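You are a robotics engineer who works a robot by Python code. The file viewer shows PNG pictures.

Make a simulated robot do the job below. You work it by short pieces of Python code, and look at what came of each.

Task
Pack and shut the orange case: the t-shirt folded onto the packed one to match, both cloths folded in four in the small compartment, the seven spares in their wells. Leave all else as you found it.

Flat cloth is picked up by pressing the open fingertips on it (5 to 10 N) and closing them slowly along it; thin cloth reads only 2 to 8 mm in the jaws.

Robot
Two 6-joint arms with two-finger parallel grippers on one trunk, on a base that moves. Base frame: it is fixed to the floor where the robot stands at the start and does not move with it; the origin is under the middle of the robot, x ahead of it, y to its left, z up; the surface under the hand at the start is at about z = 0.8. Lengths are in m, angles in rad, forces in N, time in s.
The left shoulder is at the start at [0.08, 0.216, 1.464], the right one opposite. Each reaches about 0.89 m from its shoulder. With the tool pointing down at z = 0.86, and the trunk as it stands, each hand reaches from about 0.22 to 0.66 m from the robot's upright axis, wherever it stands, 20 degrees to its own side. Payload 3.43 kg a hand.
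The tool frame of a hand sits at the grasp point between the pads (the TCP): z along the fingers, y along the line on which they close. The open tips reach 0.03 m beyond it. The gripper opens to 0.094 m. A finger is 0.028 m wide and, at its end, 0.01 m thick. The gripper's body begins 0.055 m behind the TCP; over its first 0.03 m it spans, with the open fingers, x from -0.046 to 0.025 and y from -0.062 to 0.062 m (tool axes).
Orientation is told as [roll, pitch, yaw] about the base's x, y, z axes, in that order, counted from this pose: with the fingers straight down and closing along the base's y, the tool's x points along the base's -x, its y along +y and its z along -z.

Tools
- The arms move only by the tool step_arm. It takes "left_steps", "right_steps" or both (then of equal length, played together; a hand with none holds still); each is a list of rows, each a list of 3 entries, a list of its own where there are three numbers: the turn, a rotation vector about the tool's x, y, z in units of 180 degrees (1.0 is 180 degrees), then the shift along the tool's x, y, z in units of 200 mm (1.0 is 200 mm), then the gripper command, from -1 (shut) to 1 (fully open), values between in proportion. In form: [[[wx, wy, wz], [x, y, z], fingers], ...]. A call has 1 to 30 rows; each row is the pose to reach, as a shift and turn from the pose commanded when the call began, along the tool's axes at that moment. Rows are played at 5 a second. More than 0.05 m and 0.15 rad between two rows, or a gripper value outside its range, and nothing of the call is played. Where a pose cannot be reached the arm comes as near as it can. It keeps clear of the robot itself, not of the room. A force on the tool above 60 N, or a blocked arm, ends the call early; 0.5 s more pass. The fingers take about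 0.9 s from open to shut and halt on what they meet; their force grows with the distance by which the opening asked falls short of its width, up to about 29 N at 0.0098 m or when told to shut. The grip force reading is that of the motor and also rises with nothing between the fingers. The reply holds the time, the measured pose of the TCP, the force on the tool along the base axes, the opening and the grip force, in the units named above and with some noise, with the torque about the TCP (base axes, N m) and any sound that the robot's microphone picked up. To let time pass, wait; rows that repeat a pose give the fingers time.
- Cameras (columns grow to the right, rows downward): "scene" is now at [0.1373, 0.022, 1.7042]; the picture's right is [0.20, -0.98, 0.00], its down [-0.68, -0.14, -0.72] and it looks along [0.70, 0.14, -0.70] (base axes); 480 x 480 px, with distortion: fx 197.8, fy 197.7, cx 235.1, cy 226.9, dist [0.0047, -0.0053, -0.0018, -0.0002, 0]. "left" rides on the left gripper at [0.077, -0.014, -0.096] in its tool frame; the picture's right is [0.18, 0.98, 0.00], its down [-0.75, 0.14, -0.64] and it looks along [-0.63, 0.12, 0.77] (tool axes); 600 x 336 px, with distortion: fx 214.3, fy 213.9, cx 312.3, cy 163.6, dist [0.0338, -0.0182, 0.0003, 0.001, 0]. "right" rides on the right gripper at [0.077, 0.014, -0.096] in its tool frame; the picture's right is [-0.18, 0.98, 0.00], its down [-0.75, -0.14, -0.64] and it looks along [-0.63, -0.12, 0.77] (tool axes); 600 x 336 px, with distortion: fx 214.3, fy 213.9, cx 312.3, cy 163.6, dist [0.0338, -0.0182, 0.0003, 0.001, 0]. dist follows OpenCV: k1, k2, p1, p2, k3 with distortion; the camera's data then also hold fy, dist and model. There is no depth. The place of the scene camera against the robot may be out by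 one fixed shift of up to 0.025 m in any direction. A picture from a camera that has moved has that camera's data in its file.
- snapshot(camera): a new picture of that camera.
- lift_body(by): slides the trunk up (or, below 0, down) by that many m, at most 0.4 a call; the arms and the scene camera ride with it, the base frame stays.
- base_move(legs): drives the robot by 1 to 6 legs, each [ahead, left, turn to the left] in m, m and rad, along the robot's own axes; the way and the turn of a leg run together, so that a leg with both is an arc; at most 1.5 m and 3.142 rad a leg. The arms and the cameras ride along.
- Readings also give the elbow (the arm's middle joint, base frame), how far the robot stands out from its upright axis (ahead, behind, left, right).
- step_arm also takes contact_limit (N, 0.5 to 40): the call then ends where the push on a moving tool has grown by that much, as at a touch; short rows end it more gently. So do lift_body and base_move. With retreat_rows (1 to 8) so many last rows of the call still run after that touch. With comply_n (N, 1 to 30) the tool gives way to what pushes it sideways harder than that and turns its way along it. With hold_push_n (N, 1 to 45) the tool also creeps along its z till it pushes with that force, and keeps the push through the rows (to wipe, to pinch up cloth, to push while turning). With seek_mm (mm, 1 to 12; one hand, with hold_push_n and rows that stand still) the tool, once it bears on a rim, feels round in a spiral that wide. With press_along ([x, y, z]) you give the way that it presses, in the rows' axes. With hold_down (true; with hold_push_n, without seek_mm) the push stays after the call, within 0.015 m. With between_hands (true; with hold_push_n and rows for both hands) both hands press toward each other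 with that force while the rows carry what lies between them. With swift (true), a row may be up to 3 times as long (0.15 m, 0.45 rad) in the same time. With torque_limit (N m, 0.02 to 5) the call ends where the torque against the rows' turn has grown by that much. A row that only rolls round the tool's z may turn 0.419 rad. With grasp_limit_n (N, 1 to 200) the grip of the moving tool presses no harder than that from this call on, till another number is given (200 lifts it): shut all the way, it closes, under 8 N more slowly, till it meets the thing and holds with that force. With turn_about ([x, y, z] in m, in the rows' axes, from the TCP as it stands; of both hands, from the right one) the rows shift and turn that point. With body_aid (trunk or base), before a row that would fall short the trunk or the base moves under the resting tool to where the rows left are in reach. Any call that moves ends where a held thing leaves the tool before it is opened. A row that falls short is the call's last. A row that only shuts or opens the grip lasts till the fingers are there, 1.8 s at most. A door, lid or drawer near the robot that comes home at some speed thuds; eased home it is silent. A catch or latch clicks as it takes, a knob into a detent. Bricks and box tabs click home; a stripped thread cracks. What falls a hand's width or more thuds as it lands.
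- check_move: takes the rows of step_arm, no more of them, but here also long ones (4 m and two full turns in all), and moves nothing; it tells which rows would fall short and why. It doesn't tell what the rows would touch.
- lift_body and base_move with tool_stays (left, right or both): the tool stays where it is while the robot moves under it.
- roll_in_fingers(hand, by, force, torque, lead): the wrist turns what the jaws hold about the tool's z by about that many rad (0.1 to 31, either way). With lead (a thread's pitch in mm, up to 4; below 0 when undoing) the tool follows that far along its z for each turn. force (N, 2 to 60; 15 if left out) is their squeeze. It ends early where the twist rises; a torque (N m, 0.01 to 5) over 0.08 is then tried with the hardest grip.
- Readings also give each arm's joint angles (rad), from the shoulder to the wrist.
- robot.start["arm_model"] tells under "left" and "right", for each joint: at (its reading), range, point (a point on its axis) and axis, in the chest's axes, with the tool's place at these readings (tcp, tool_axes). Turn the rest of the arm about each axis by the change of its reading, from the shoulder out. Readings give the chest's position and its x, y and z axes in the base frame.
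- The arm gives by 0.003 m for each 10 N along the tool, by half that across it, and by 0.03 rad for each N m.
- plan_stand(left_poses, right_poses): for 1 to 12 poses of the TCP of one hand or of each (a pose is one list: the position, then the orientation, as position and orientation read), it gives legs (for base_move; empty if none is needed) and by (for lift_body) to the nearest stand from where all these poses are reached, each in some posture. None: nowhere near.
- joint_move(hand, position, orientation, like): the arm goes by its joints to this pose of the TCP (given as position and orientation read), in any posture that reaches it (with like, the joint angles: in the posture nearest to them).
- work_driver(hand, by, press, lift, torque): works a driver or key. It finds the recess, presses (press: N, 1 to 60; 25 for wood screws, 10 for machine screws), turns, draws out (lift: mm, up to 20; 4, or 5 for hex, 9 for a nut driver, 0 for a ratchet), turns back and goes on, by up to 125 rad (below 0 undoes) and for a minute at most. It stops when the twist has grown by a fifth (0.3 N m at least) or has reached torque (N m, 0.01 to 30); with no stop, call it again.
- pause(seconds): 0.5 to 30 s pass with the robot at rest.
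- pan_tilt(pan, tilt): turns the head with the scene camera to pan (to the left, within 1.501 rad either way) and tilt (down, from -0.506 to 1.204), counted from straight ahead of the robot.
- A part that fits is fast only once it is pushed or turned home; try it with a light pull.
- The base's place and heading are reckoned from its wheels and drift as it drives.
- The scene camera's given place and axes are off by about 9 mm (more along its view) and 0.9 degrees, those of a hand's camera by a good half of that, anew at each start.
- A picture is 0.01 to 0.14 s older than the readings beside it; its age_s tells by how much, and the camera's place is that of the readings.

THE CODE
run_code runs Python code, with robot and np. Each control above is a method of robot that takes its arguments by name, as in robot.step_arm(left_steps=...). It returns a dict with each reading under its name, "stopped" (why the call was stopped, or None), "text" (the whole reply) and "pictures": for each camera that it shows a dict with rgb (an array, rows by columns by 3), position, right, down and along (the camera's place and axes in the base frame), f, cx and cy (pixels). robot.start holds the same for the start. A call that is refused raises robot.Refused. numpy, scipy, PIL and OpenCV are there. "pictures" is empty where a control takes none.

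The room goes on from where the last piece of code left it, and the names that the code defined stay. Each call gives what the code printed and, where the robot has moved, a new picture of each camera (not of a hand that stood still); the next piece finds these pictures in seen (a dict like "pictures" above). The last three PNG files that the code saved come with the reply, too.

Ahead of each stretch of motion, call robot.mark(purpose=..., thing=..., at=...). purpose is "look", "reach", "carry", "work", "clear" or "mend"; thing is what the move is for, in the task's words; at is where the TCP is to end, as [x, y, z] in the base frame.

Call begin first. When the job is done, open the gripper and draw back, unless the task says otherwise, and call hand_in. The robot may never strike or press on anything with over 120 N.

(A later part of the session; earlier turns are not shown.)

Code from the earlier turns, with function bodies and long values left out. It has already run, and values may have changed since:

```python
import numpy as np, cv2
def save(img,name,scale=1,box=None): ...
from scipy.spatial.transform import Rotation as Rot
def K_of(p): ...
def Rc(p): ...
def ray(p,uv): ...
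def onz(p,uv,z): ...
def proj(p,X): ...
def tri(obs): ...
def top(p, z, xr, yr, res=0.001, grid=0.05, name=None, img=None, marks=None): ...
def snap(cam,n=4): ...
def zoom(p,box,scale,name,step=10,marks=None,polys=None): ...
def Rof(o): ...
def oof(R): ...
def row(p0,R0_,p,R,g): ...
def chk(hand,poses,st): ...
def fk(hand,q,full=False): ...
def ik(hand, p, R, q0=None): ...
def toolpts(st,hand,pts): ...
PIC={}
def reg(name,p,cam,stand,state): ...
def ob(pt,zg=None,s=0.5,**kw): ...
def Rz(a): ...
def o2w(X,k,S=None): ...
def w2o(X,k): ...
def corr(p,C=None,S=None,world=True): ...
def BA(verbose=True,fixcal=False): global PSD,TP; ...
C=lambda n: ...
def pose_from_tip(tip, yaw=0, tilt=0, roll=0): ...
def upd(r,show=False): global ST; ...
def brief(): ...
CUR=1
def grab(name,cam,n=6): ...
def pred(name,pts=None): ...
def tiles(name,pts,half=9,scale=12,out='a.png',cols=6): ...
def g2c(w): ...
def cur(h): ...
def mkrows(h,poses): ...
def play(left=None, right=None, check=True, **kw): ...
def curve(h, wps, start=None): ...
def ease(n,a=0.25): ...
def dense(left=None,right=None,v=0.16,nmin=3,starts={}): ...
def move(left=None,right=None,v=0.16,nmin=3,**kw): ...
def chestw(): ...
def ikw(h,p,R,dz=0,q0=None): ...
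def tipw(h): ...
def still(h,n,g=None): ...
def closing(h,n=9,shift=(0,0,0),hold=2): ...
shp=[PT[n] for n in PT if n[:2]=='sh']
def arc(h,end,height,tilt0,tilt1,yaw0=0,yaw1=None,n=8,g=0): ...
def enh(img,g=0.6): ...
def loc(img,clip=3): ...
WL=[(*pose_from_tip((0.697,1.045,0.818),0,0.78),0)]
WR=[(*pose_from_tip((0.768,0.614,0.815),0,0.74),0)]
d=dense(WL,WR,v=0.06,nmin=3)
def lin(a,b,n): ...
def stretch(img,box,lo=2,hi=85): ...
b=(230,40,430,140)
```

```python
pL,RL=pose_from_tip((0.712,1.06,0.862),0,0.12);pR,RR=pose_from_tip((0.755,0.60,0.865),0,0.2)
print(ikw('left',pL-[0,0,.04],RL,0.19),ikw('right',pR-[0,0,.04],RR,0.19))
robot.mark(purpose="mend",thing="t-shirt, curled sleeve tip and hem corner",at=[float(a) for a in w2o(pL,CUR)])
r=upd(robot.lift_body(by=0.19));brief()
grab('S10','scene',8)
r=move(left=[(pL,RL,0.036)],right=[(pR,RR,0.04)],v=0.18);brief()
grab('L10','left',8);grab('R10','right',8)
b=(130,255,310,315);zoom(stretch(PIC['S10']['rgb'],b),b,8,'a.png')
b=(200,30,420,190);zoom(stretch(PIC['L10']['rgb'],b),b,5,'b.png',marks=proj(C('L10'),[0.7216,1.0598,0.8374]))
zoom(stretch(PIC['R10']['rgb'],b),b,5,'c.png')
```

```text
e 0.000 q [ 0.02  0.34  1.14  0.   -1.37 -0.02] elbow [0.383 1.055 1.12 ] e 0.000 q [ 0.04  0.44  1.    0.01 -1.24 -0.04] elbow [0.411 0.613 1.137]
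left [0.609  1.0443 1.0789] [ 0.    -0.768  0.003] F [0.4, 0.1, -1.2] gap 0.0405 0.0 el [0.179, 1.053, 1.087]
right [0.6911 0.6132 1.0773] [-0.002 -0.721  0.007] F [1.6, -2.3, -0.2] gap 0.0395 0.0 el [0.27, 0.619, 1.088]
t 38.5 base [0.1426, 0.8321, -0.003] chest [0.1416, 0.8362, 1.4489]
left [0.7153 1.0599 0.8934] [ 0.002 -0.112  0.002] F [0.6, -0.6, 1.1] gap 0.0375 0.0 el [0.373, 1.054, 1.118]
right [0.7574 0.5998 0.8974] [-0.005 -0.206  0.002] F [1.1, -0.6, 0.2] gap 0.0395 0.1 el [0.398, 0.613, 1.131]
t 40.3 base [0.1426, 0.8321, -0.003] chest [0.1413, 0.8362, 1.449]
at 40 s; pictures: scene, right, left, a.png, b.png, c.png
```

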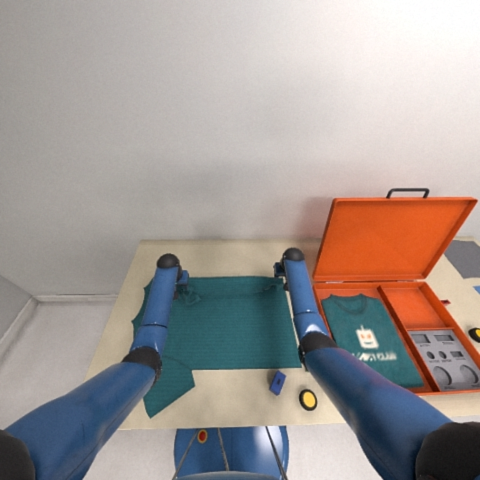

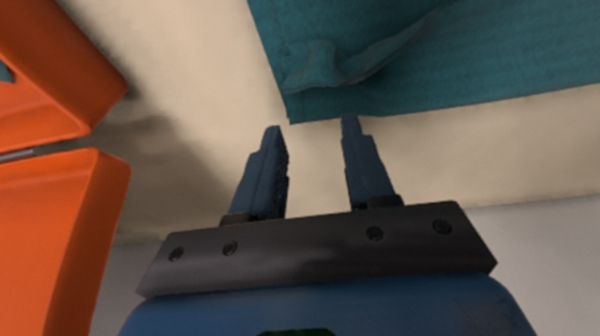

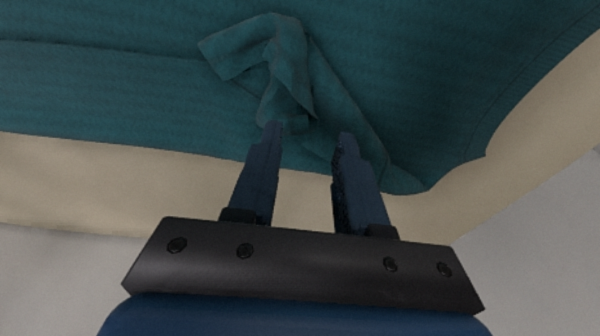

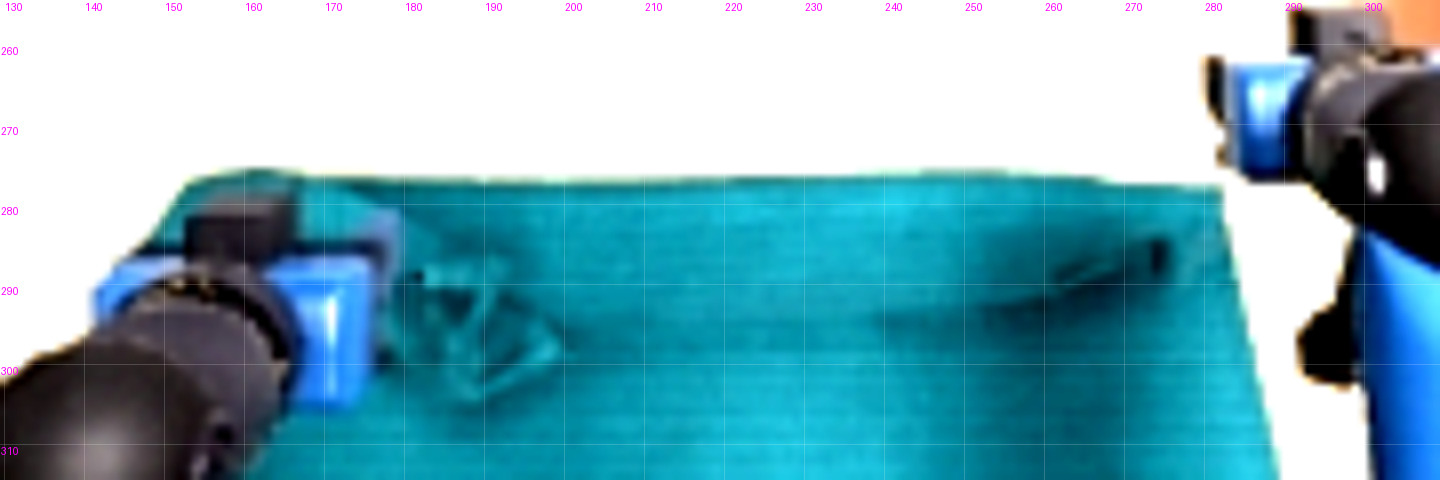

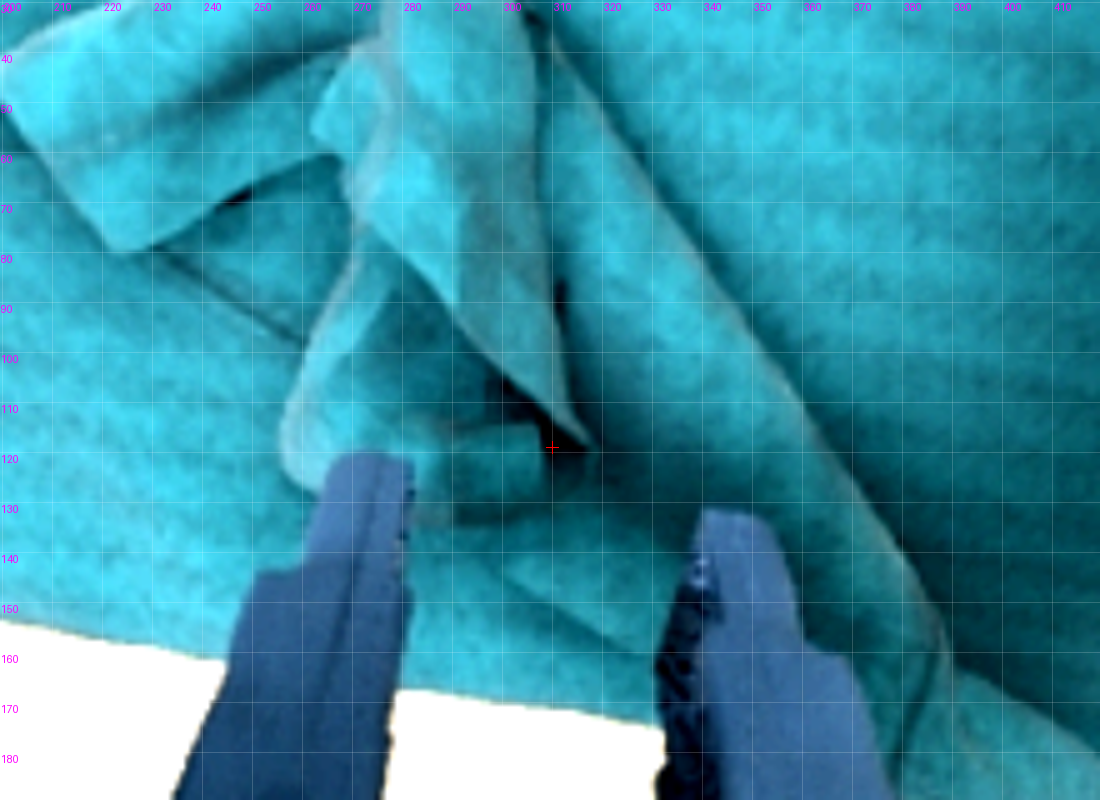

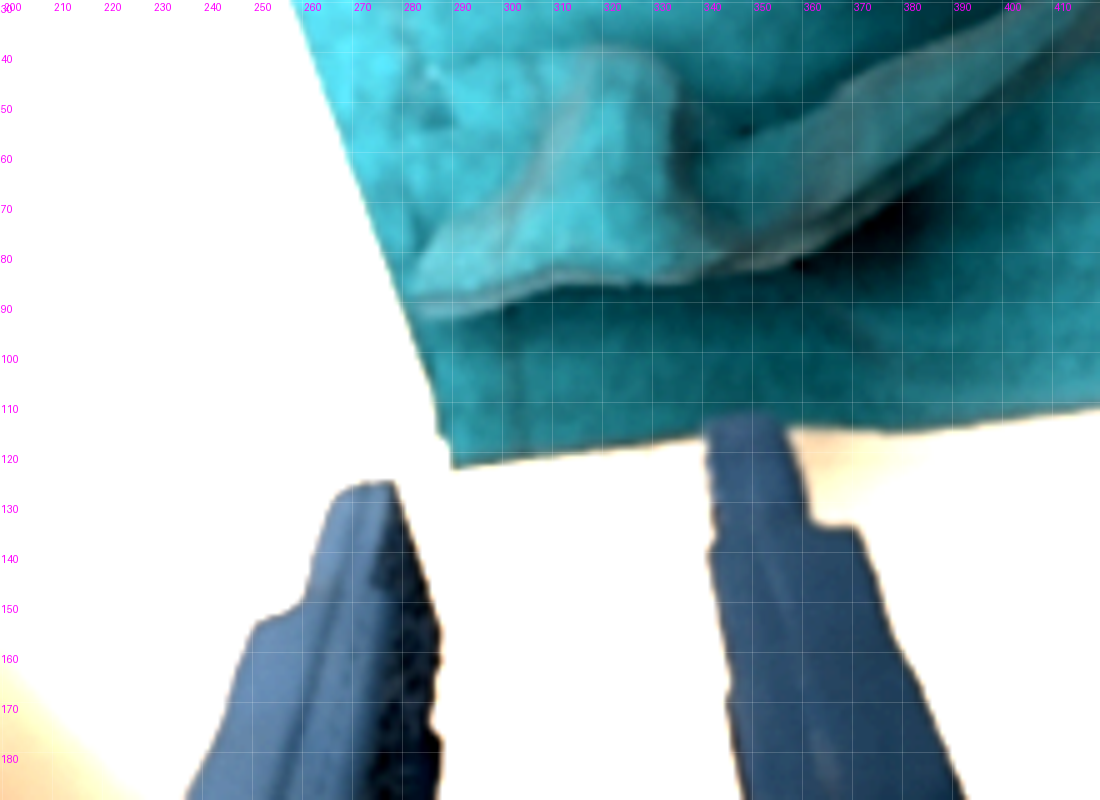

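```python
print(tri([(C('L9'),(316,133.5)),(C('L10'),(318,120))]))
print(tri([(C('L9'),(316,133.5)),(C('L10'),(318,120)),(C('S9'),(172.7,267.7))]))
print('lower cuff',tri([(C('L9'),(262,122)),(C('L10'),(222,80))]))
print('hem corner',tri([(C('R9'),(283,119)),(C('R10'),(281,90))]))
print('hem edge',tri([(C('R9'),(317,118)),(C('R10'),(330,86))]))
print('hem wrap',tri([(C('R9'),(305,76)),(C('R10'),(322,39))]))
print('fold corner',onz(C('R10'),(290,123),0.806))
print(onz(C('L10'),[(222,80),(198,46),(280,14),(310,35),(388,160),(428,190)],0.812))
```

```text
(array([0.7214, 1.0628, 0.8375]), [array([2.9, 0.6]), array([-4.3, -0.5])])
(array([0.7221, 1.0621, 0.8369]), [array([2.3, 0.1]), array([-5.2, -0.4]), array([-0.4, -0. ])])
lower cuff (array([0.7009, 1.    , 0.8408]), [array([-2.2,  0.3]), array([3.5, 0.3])])
hem corner (array([0.7476, 0.5831, 0.8364]), [array([-2.7,  0.6]), array([ 3.3, -0.3])])
hem edge (array([0.749 , 0.6156, 0.8399]), [array([ 0.3, -0. ]), array([-0.4,  0. ])])
hem wrap (array([0.7291, 0.613 , 0.8114]), [array([ 2.2, -0.1]), array([-2.4,  0.1])])
fold corner [0.8035 0.5715 0.806 ]
[[0.7167 0.9875 0.812 ]
 [0.6945 0.9737 0.812 ]
 [0.6644 1.0292 0.812 ]
 [0.6723 1.0502 0.812 ]
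 [0.7738 1.1541 0.812 ]
 [0.8131 1.2245 0.812 ]]
at 40 s; pictures: none, as the robot has not moved
```

```python
d=dense([(*pose_from_tip((0.706,1.058,0.823),0,0.1),0.042)],[(*pose_from_tip((0.772,0.607,0.852),0,0.25),0.04),(*pose_from_tip((0.772,0.608,0.820),0,0.3),0.04)],v=0.08)
pl=d['left'][-1];pr=d['right'][-1]
d['left']+=[(pl[0],pl[1],g) for g in (0.03,0.015,0,0,0)]
d['right']+=[(*pose_from_tip(t,0,0.3),0.04) for t in lin((0.772,0.608,0.820),(0.70,0.608,0.814),5)]
robot.mark(purpose="mend",thing="t-shirt, curled sleeve tip and hem corner",at=[float(a) for a in w2o(pl[0],CUR)])
r=play(**d);brief()
b=(180,10,440,190);zoom(enh(snap('left',4)['rgb']),b,4,'b.png',step=0);zoom(enh(snap('right',4)['rgb']),b,4,'c.png',step=0)
```

```text
left [0.7117 1.0576 0.8533] [ 0.    -0.103  0.002] F [0.9, -0.4, 0.9] gap 0.0024 29.2 el [0.377, 1.054, 1.119]
right [0.6997 0.6083 0.8455] [ 0.002 -0.297 -0.002] F [0.5, -1.3, -0.3] gap 0.0395 0.1 el [0.325, 0.617, 1.1]
t 42.8 base [0.1426, 0.8321, -0.003] chest [0.1419, 0.8362, 1.449]
at 43 s; pictures: scene, right, left, b.png, c.png
```

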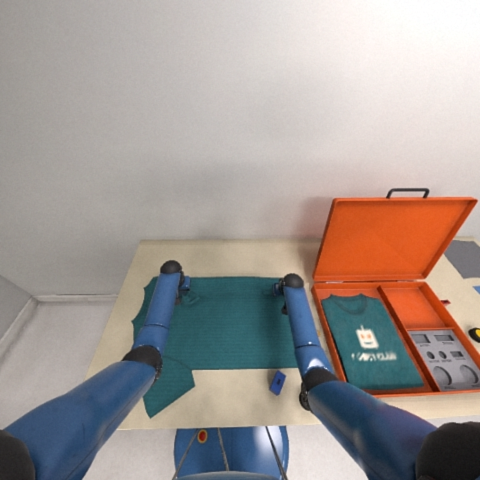

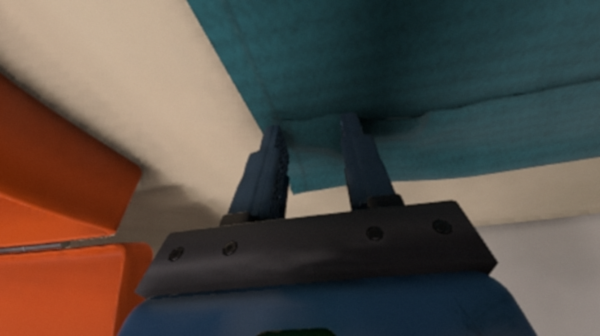

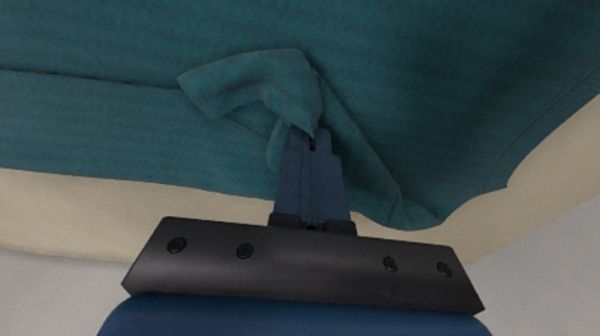

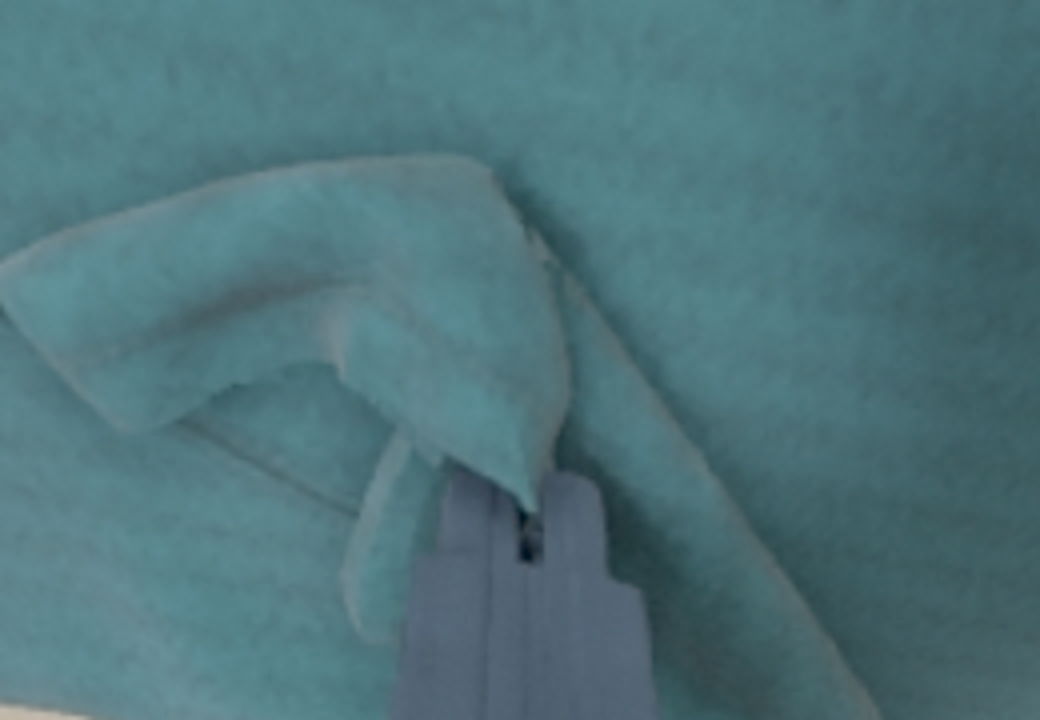

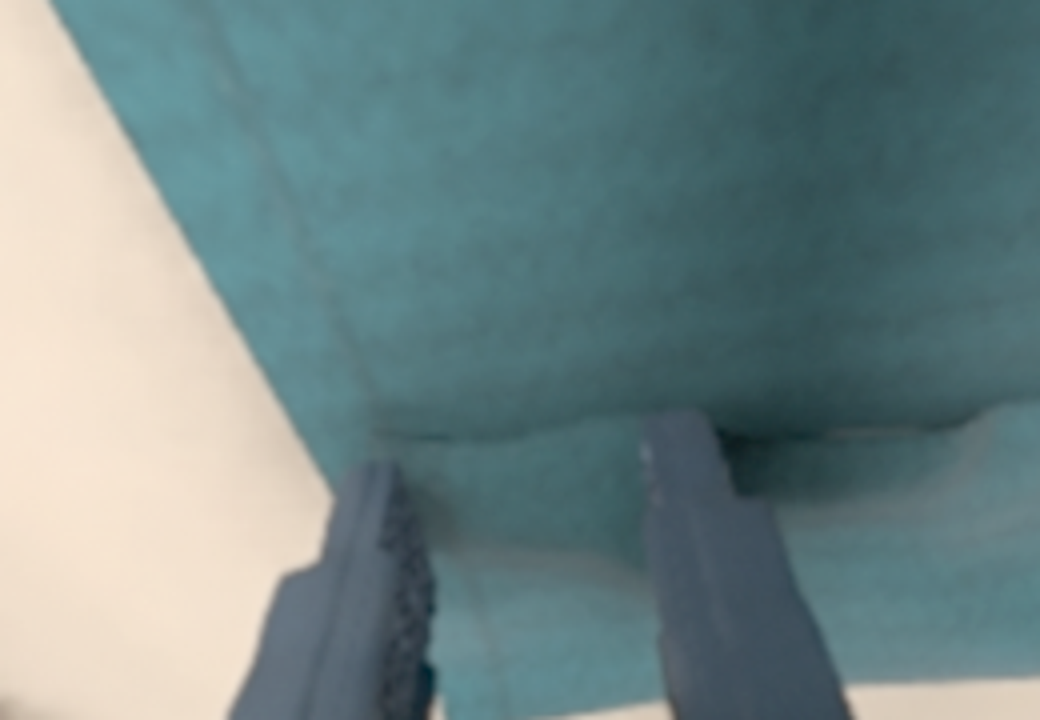

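```python
def RQ(tilt=0,yaw=-np.pi/2):
    # fingers close along base x (for yaw +-90 deg); tilt>0: fingers point toward +x
    return Rot.from_rotvec([0,-tilt,0]).as_matrix()@Rof([0,0,yaw])
def PQ(tip,tilt=0,yaw=-np.pi/2):
    R=RQ(tilt,yaw);return np.array(tip,float)-0.0305*R[:,2],R
WL=[(*pose_from_tip((0.70,1.065,0.865),0,0.25),0),(*pose_from_tip((0.66,1.078,0.87),0,0.5),0),(*pose_from_tip((0.615,1.09,0.83),0,0.75),0)]
WR=[(*pose_from_tip((0.68,0.61,0.87),0,0.25),0.04),(*PQ((0.55,0.62,0.91),0,-0.9),0.04)]
robot.mark(purpose="mend",thing="t-shirt, lay the far sleeve flat",at=[float(a) for a in w2o(WL[-1][0],CUR)])
r=move(left=WL,right=WR,v=0.12);brief()
grab('S11','scene',4)
top(C('S11'),0.806,(0.2,1.0),(0.3,1.45),0.001,0.05,'c.png',marks=shp,img=enh(PIC['S11']['rgb']))
save(enh(snap('left',3)['rgb']),'a.png',2,(0,0,600,220))
```

```text
left [0.599  1.0906 0.859 ] [-0.005 -0.752  0.003] F [0.1, 0.1, 0.0] gap 0.0024 29.1 el [0.154, 1.04, 1.091]
right [0.5458 0.619  0.9407] [ 0.     0.    -0.897] F [0.7, -2.6, -2.8] gap 0.0395 0.0 el [0.232, 0.62, 1.085]
t 46.4 base [0.1426, 0.8321, -0.003] chest [0.1413, 0.8363, 1.449]
at 47 s; pictures: scene, right, left, c.png, a.png
```

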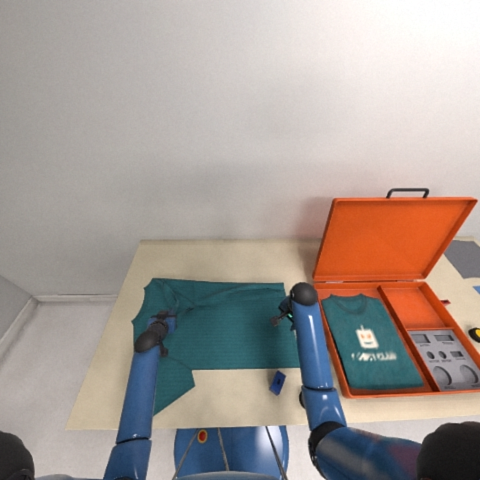

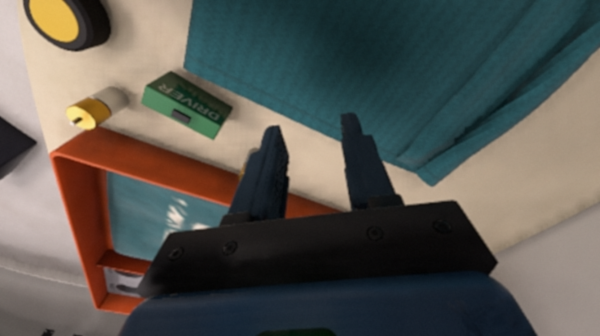

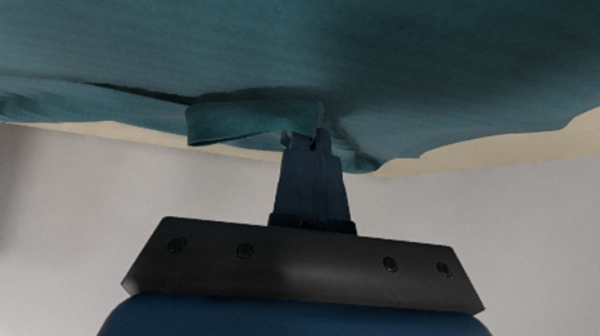

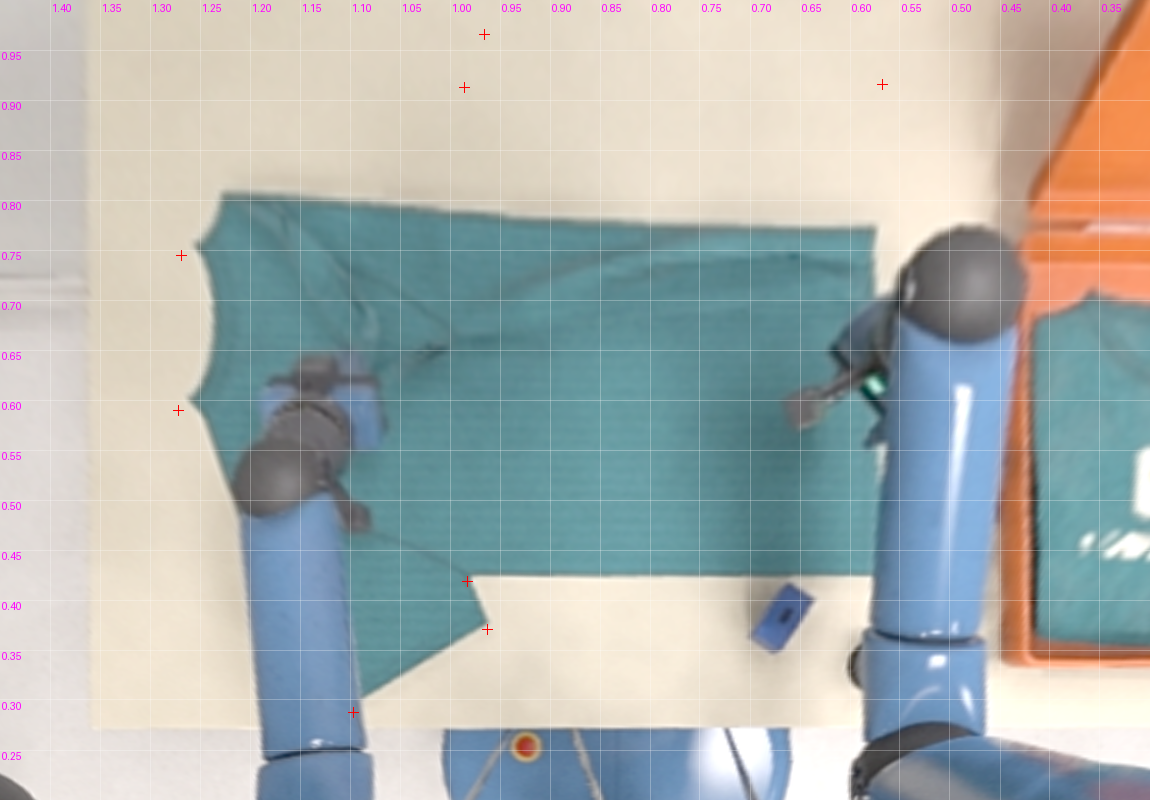

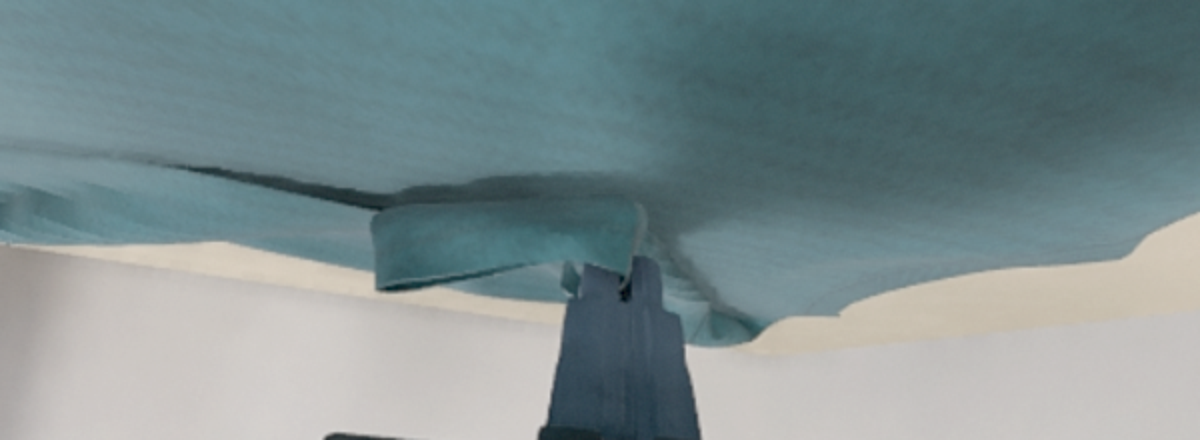

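```python
brief()
grab('S11','scene',16);grab('L11','left',8);grab('R11','right',8)
b=(125,265,305,345);zoom(stretch(PIC['S11']['rgb'],b),b,8,'a.png')
b=(330,0,600,200);zoom(stretch(PIC['R11']['rgb'],b),b,5,'b.png',step=0)
b=(0,50,450,190);zoom(stretch(PIC['L11']['rgb'],b),b,3,'c.png',step=0)
```

```text
left [0.599  1.0906 0.859 ] [-0.005 -0.752  0.003] F [0.1, 0.1, 0.0] gap 0.0024 29.1 el [0.154, 1.04, 1.091]
right [0.5458 0.619  0.9407] [ 0.     0.    -0.897] F [0.7, -2.6, -2.8] gap 0.0395 0.0 el [0.232, 0.62, 1.085]
t 46.4 base [0.1426, 0.8321, -0.003] chest [0.1413, 0.8363, 1.449]
at 47 s; pictures: a.png, b.png, c.png
```

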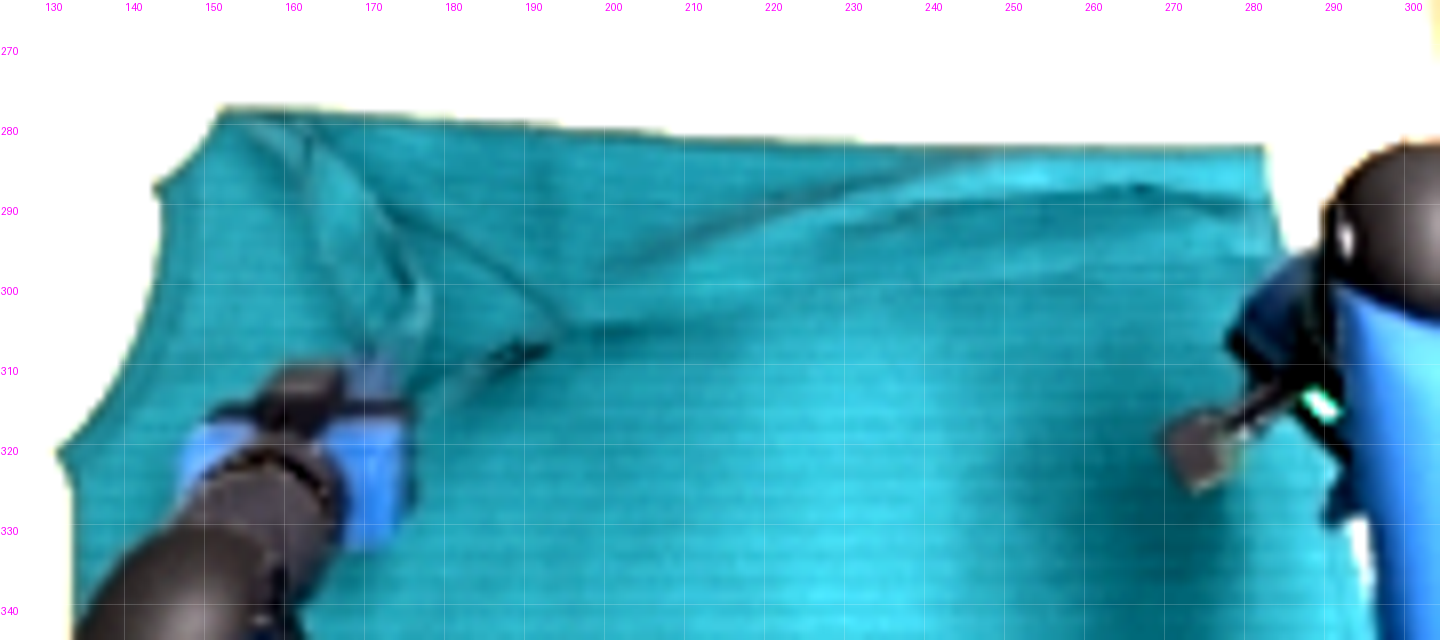

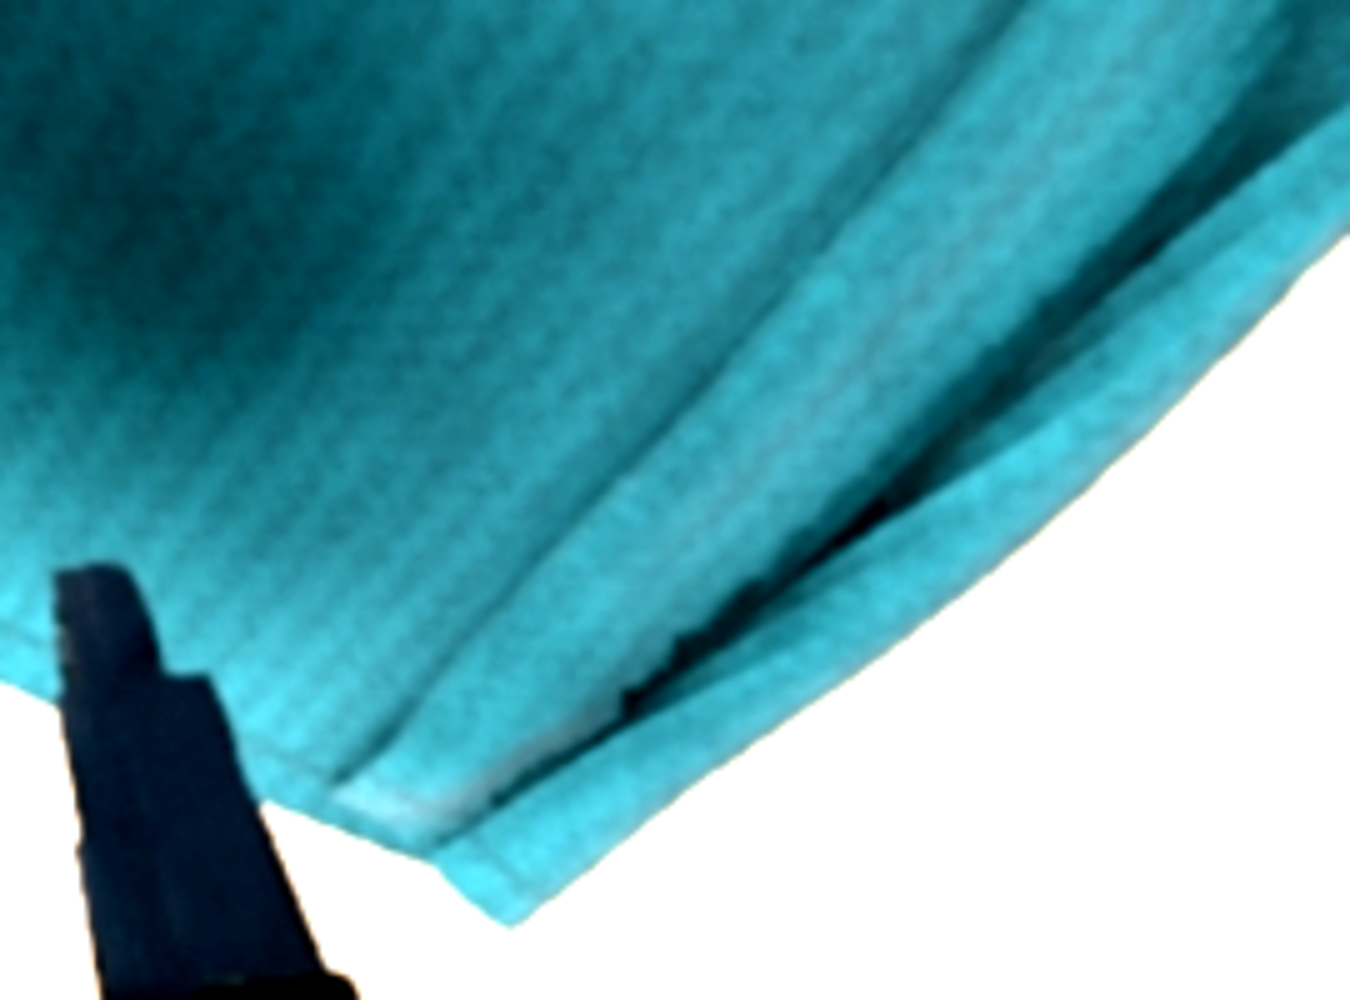

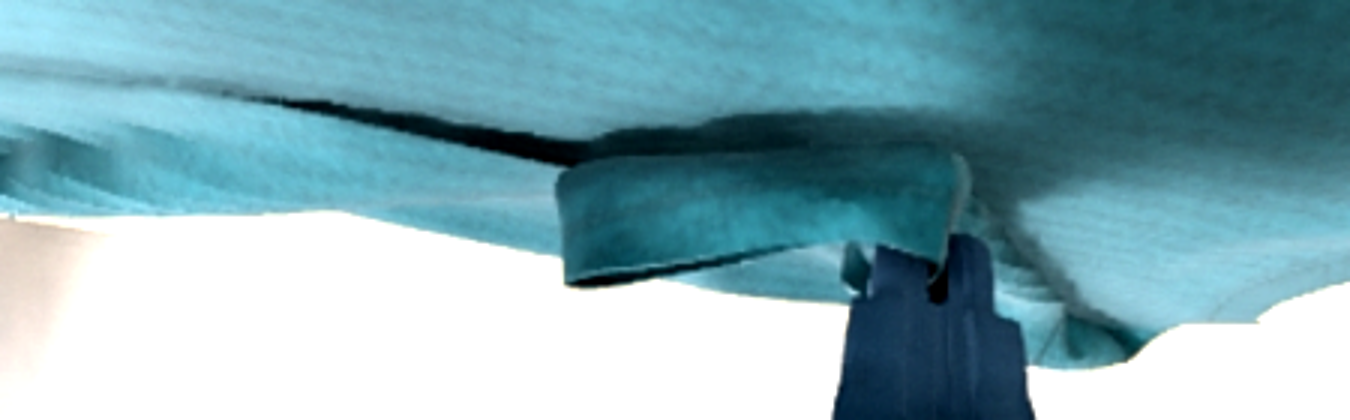

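```python
print(tri([(C('R11'),(397,159)),(C('S11'),(282.5,297.5))]), onz(C('R11'),(397,159),0.81),onz(C('R11'),[(432,185),(418,171)],0.81))
p,R=PQ((0.722,0.603,0.838))
print(ikw('right',p,R),ikw('right',*PQ((0.87,0.6,0.86),0.6)))
robot.mark(purpose="mend",thing="t-shirt, far flap's hem corner",at=[float(a) for a in w2o(p,CUR)])
r=move(right=[(*PQ((0.68,0.605,0.88),0,-1.4),0.04),(p,R,0.04)],v=0.16);brief()
grab('R12','right',8)
b=(170,0,450,200);zoom(stretch(PIC['R12']['rgb'],b),b,5,'b.png')
top(C('R12'),0.808,(0.62,0.84),(0.52,0.76),0.00025,0.02,'a.png',img=enh(PIC['R12']['rgb']))
```

```text
(array([0.6859, 0.5937, 0.8239]), [array([ 2.4, -1.1]), array([0.7, 0.3])]) [0.6958 0.5846 0.81  ] [[0.7753 0.5712 0.81  ]
 [0.7365 0.5819 0.81  ]]
e 0.000 q [ 0.03  0.43  1.06 -0.   -1.49  1.53] elbow [0.409 0.614 1.135] e 0.000 q [ 0.04  0.51  0.87  0.03 -0.78  1.51] elbow [0.433 0.613 1.151]
left [0.5991 1.0904 0.8591] [-0.005 -0.752  0.003] F [0.8, 0.5, 0.3] gap 0.0024 29.2 el [0.154, 1.04, 1.091]
right [0.7191 0.6027 0.8686] [-0.005  0.005 -1.567] F [-0.3, -3.9, -2.9] gap 0.0395 0.0 el [0.407, 0.613, 1.136]
t 48.9 base [0.1426, 0.8321, -0.003] chest [0.1413, 0.8362, 1.449]
at 49 s; pictures: scene, right, b.png, a.png
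```

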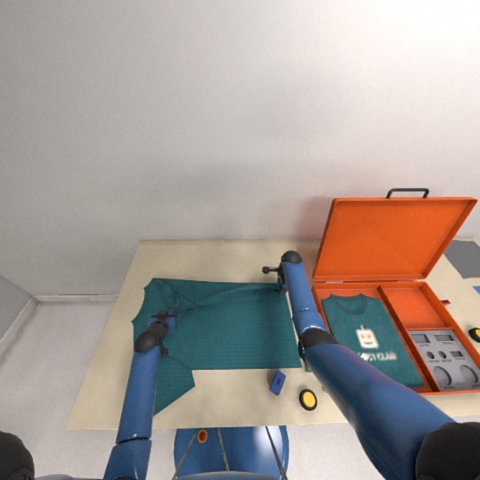

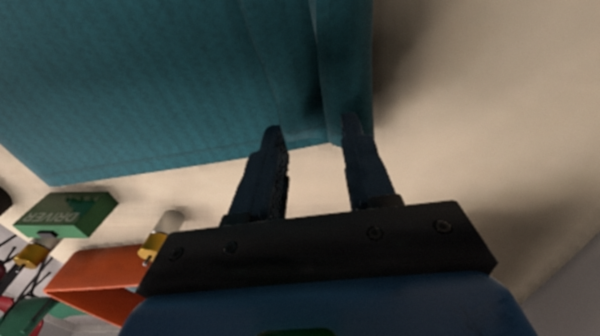

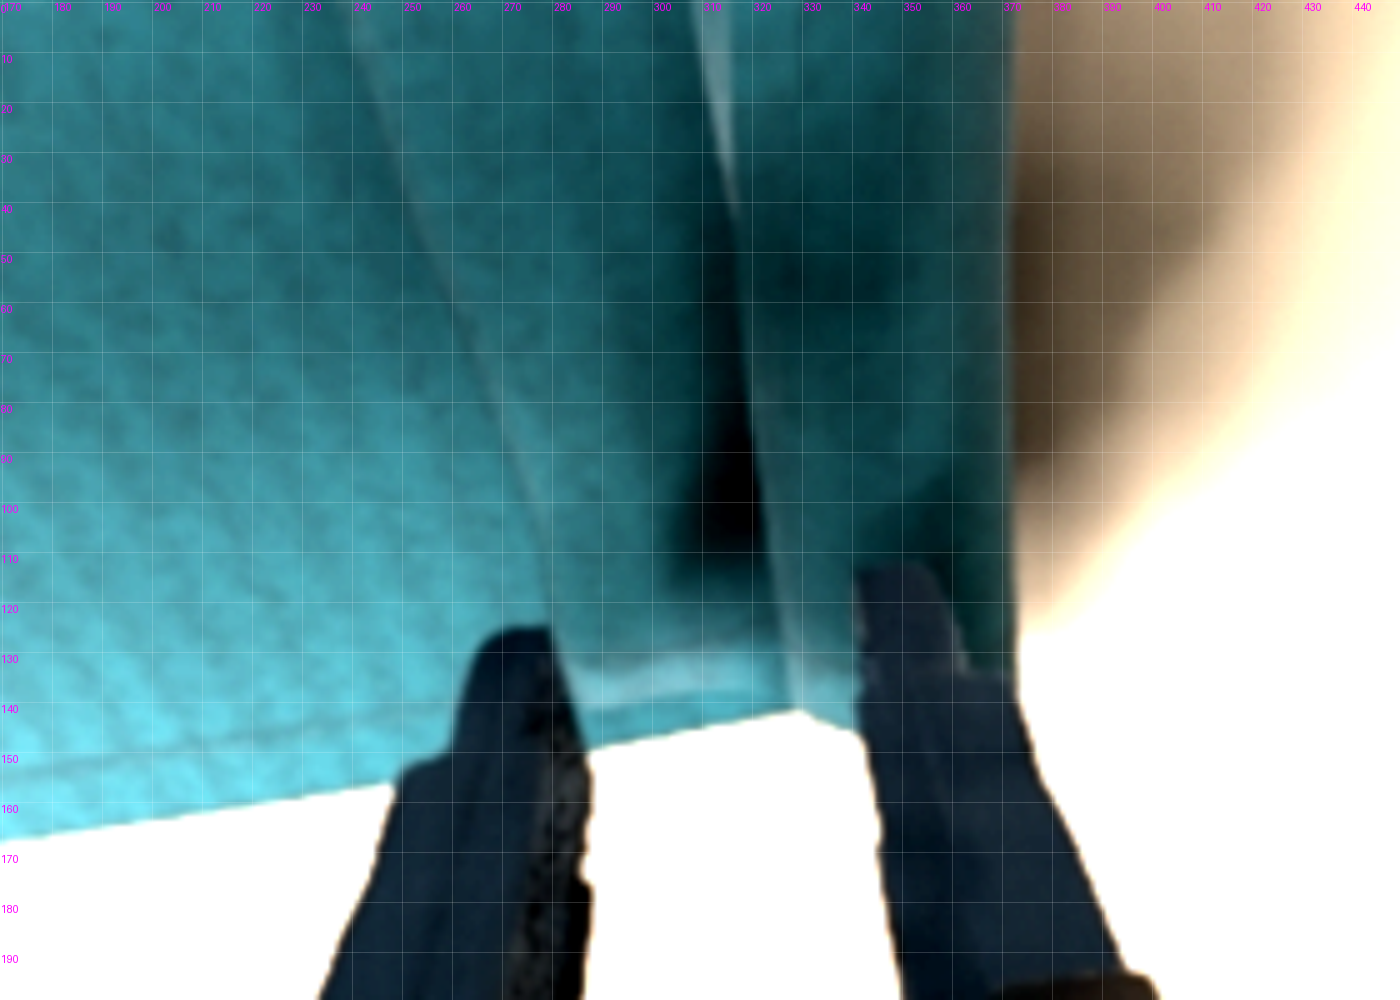

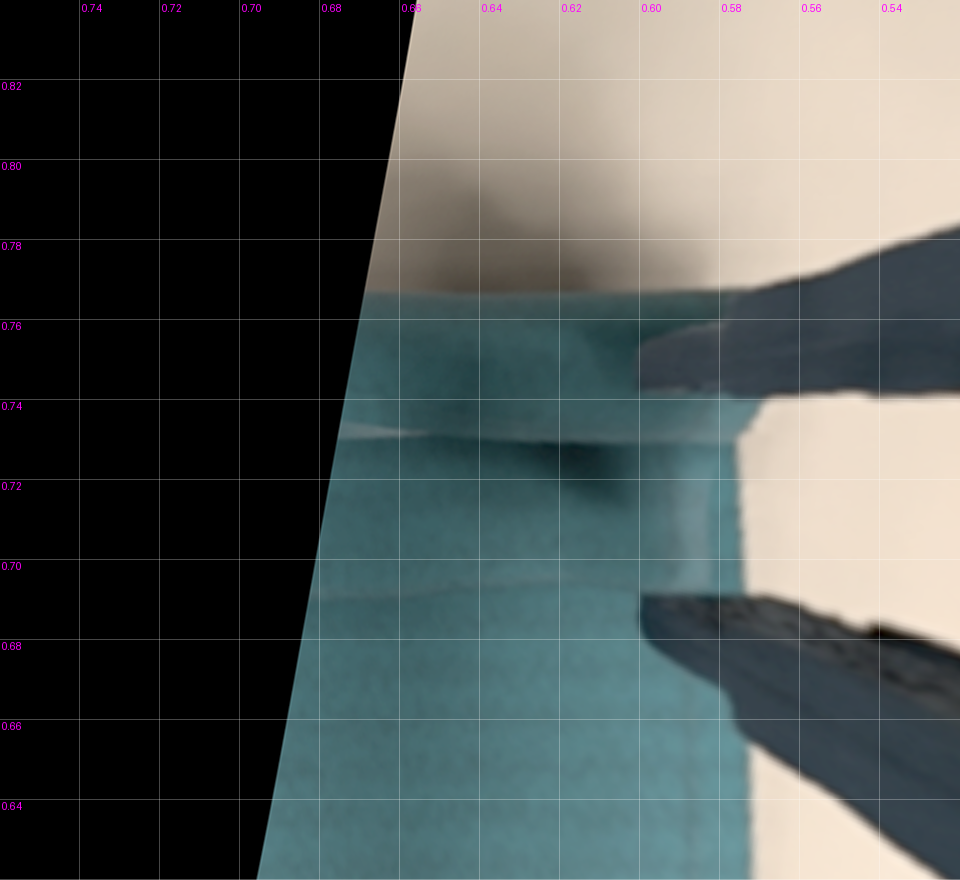

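```python
print(tri([(C('R11'),(397,159)),(C('R12'),(284,141))]),tri([(C('R11'),(418,171)),(C('R12'),(330,141.5))]))
def tipq(h):
    p,R=cur(h);return p+0.0305*R[:,2]
r=move(right=[(*PQ((0.702,0.603,0.82)),0.034),(*PQ((0.700,0.603,0.8058)),0.034)],v=0.05);brief();print(tipq('right'))
r=play(right=closing('right',6,shift=(0.016,0,0),hold=2));brief();print(tipq('right'))
b=(170,0,450,200);zoom(stretch(snap('right',6)['rgb'],b),b,5,'b.png',step=0)
```

```text
(array([0.6929, 0.5865, 0.8133]), [array([ 0.1, -0.3]), array([0.1, 0.5])]) (array([0.731 , 0.5835, 0.8165]), [array([-0.3,  1. ]), array([-0.5, -1.6])])
left [0.5992 1.0904 0.8591] [-0.005 -0.752  0.003] F [0.8, 0.1, -1.3] gap 0.0024 29.2 el [0.154, 1.04, 1.091]
right [0.6972 0.6031 0.8361] [ 0.002 -0.004 -1.567] F [-0.1, -3.3, -1.2] gap 0.0344 0.1 el [0.388, 0.615, 1.126]
t 50.2 base [0.1426, 0.8321, -0.003] chest [0.1415, 0.8362, 1.449]
[0.7005 0.6031 0.8056]
left [0.5991 1.0904 0.8591] [-0.005 -0.752  0.003] F [1.1, 0.4, -0.6] gap 0.0024 29.3 el [0.154, 1.04, 1.091]
right [0.7126 0.6031 0.8367] [ 0.005 -0.005 -1.567] F [-2.1, -3.7, -1.6] gap 0.0041 26.9 el [0.406, 0.614, 1.136]
t 52.0 base [0.1426, 0.8321, -0.003] chest [0.1413, 0.8363, 1.449]
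[0.716  0.603  0.8062]
at 52 s; pictures: scene, right, b.png
```

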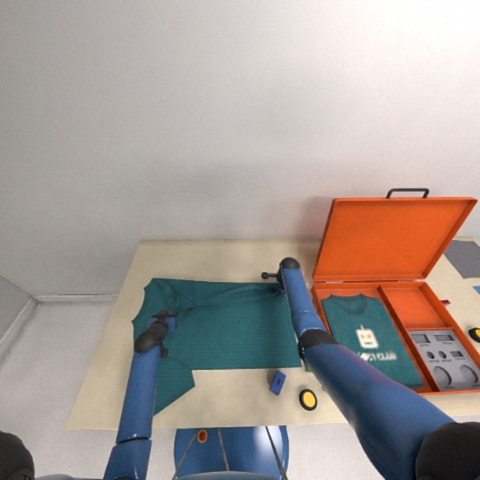

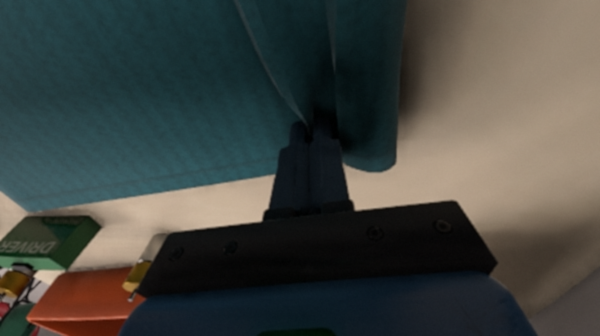

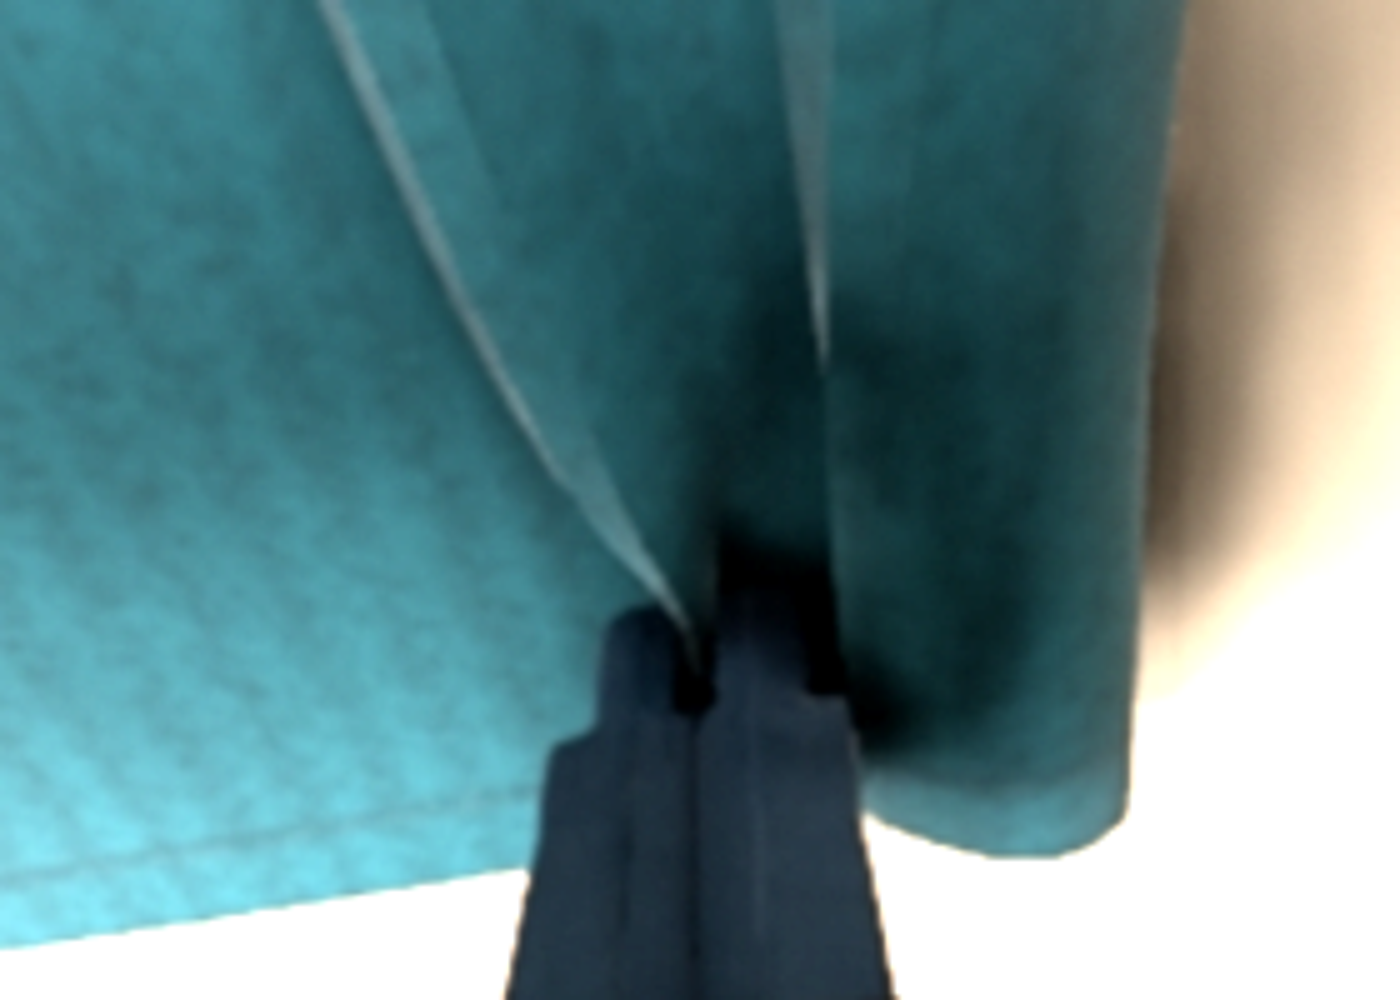

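```python
WL=[(*pose_from_tip((0.68,1.082,0.915),0,0.65),0),(*pose_from_tip((0.79,1.075,0.968),0,0.55),0),(*pose_from_tip((0.895,1.07,0.935),0,0.6),0)]
WR=[(*PQ((0.742,0.603,0.868),0.15),0),(*PQ((0.80,0.602,0.890),0.35),0),(*PQ((0.866,0.602,0.856),0.55),0)]
print(ikw('left',*WL[-1][:2]),ikw('left',*WL[-2][:2]))
robot.mark(purpose="mend",thing="t-shirt, reopen the far fold",at=[float(a) for a in w2o(WL[-1][0],CUR)])
r=move(left=WL,right=WR,v=0.13);brief()
grab('S12','scene',4)
top(C('S12'),0.804,(0.2,1.1),(0.3,1.45),0.001,0.05,'c.png',marks=shp,img=enh(PIC['S12']['rgb']))
```

```text
e 0.000 q [ 0.04  0.58  1.01  0.02 -0.99 -0.04] elbow [0.454 1.06  1.166] e 0.000 q [ 0.05  0.29  1.59  0.03 -1.33 -0.05] elbow [0.364 1.059 1.112]
left [0.8849 1.0693 0.9658] [-0.002 -0.595  0.002] F [-0.2, -0.3, -0.5] gap 0.0024 29.0 el [0.451, 1.059, 1.166]
right [0.8472 0.6014 0.8812] [ 0.548  0.    -1.573] F [-0.8, -2.9, -4.3] gap 0.0038 26.9 el [0.436, 0.613, 1.156]
t 55.6 base [0.1426, 0.8321, -0.003] chest [0.1417, 0.8362, 1.449]
at 56 s; pictures: scene, right, left, c.png
```

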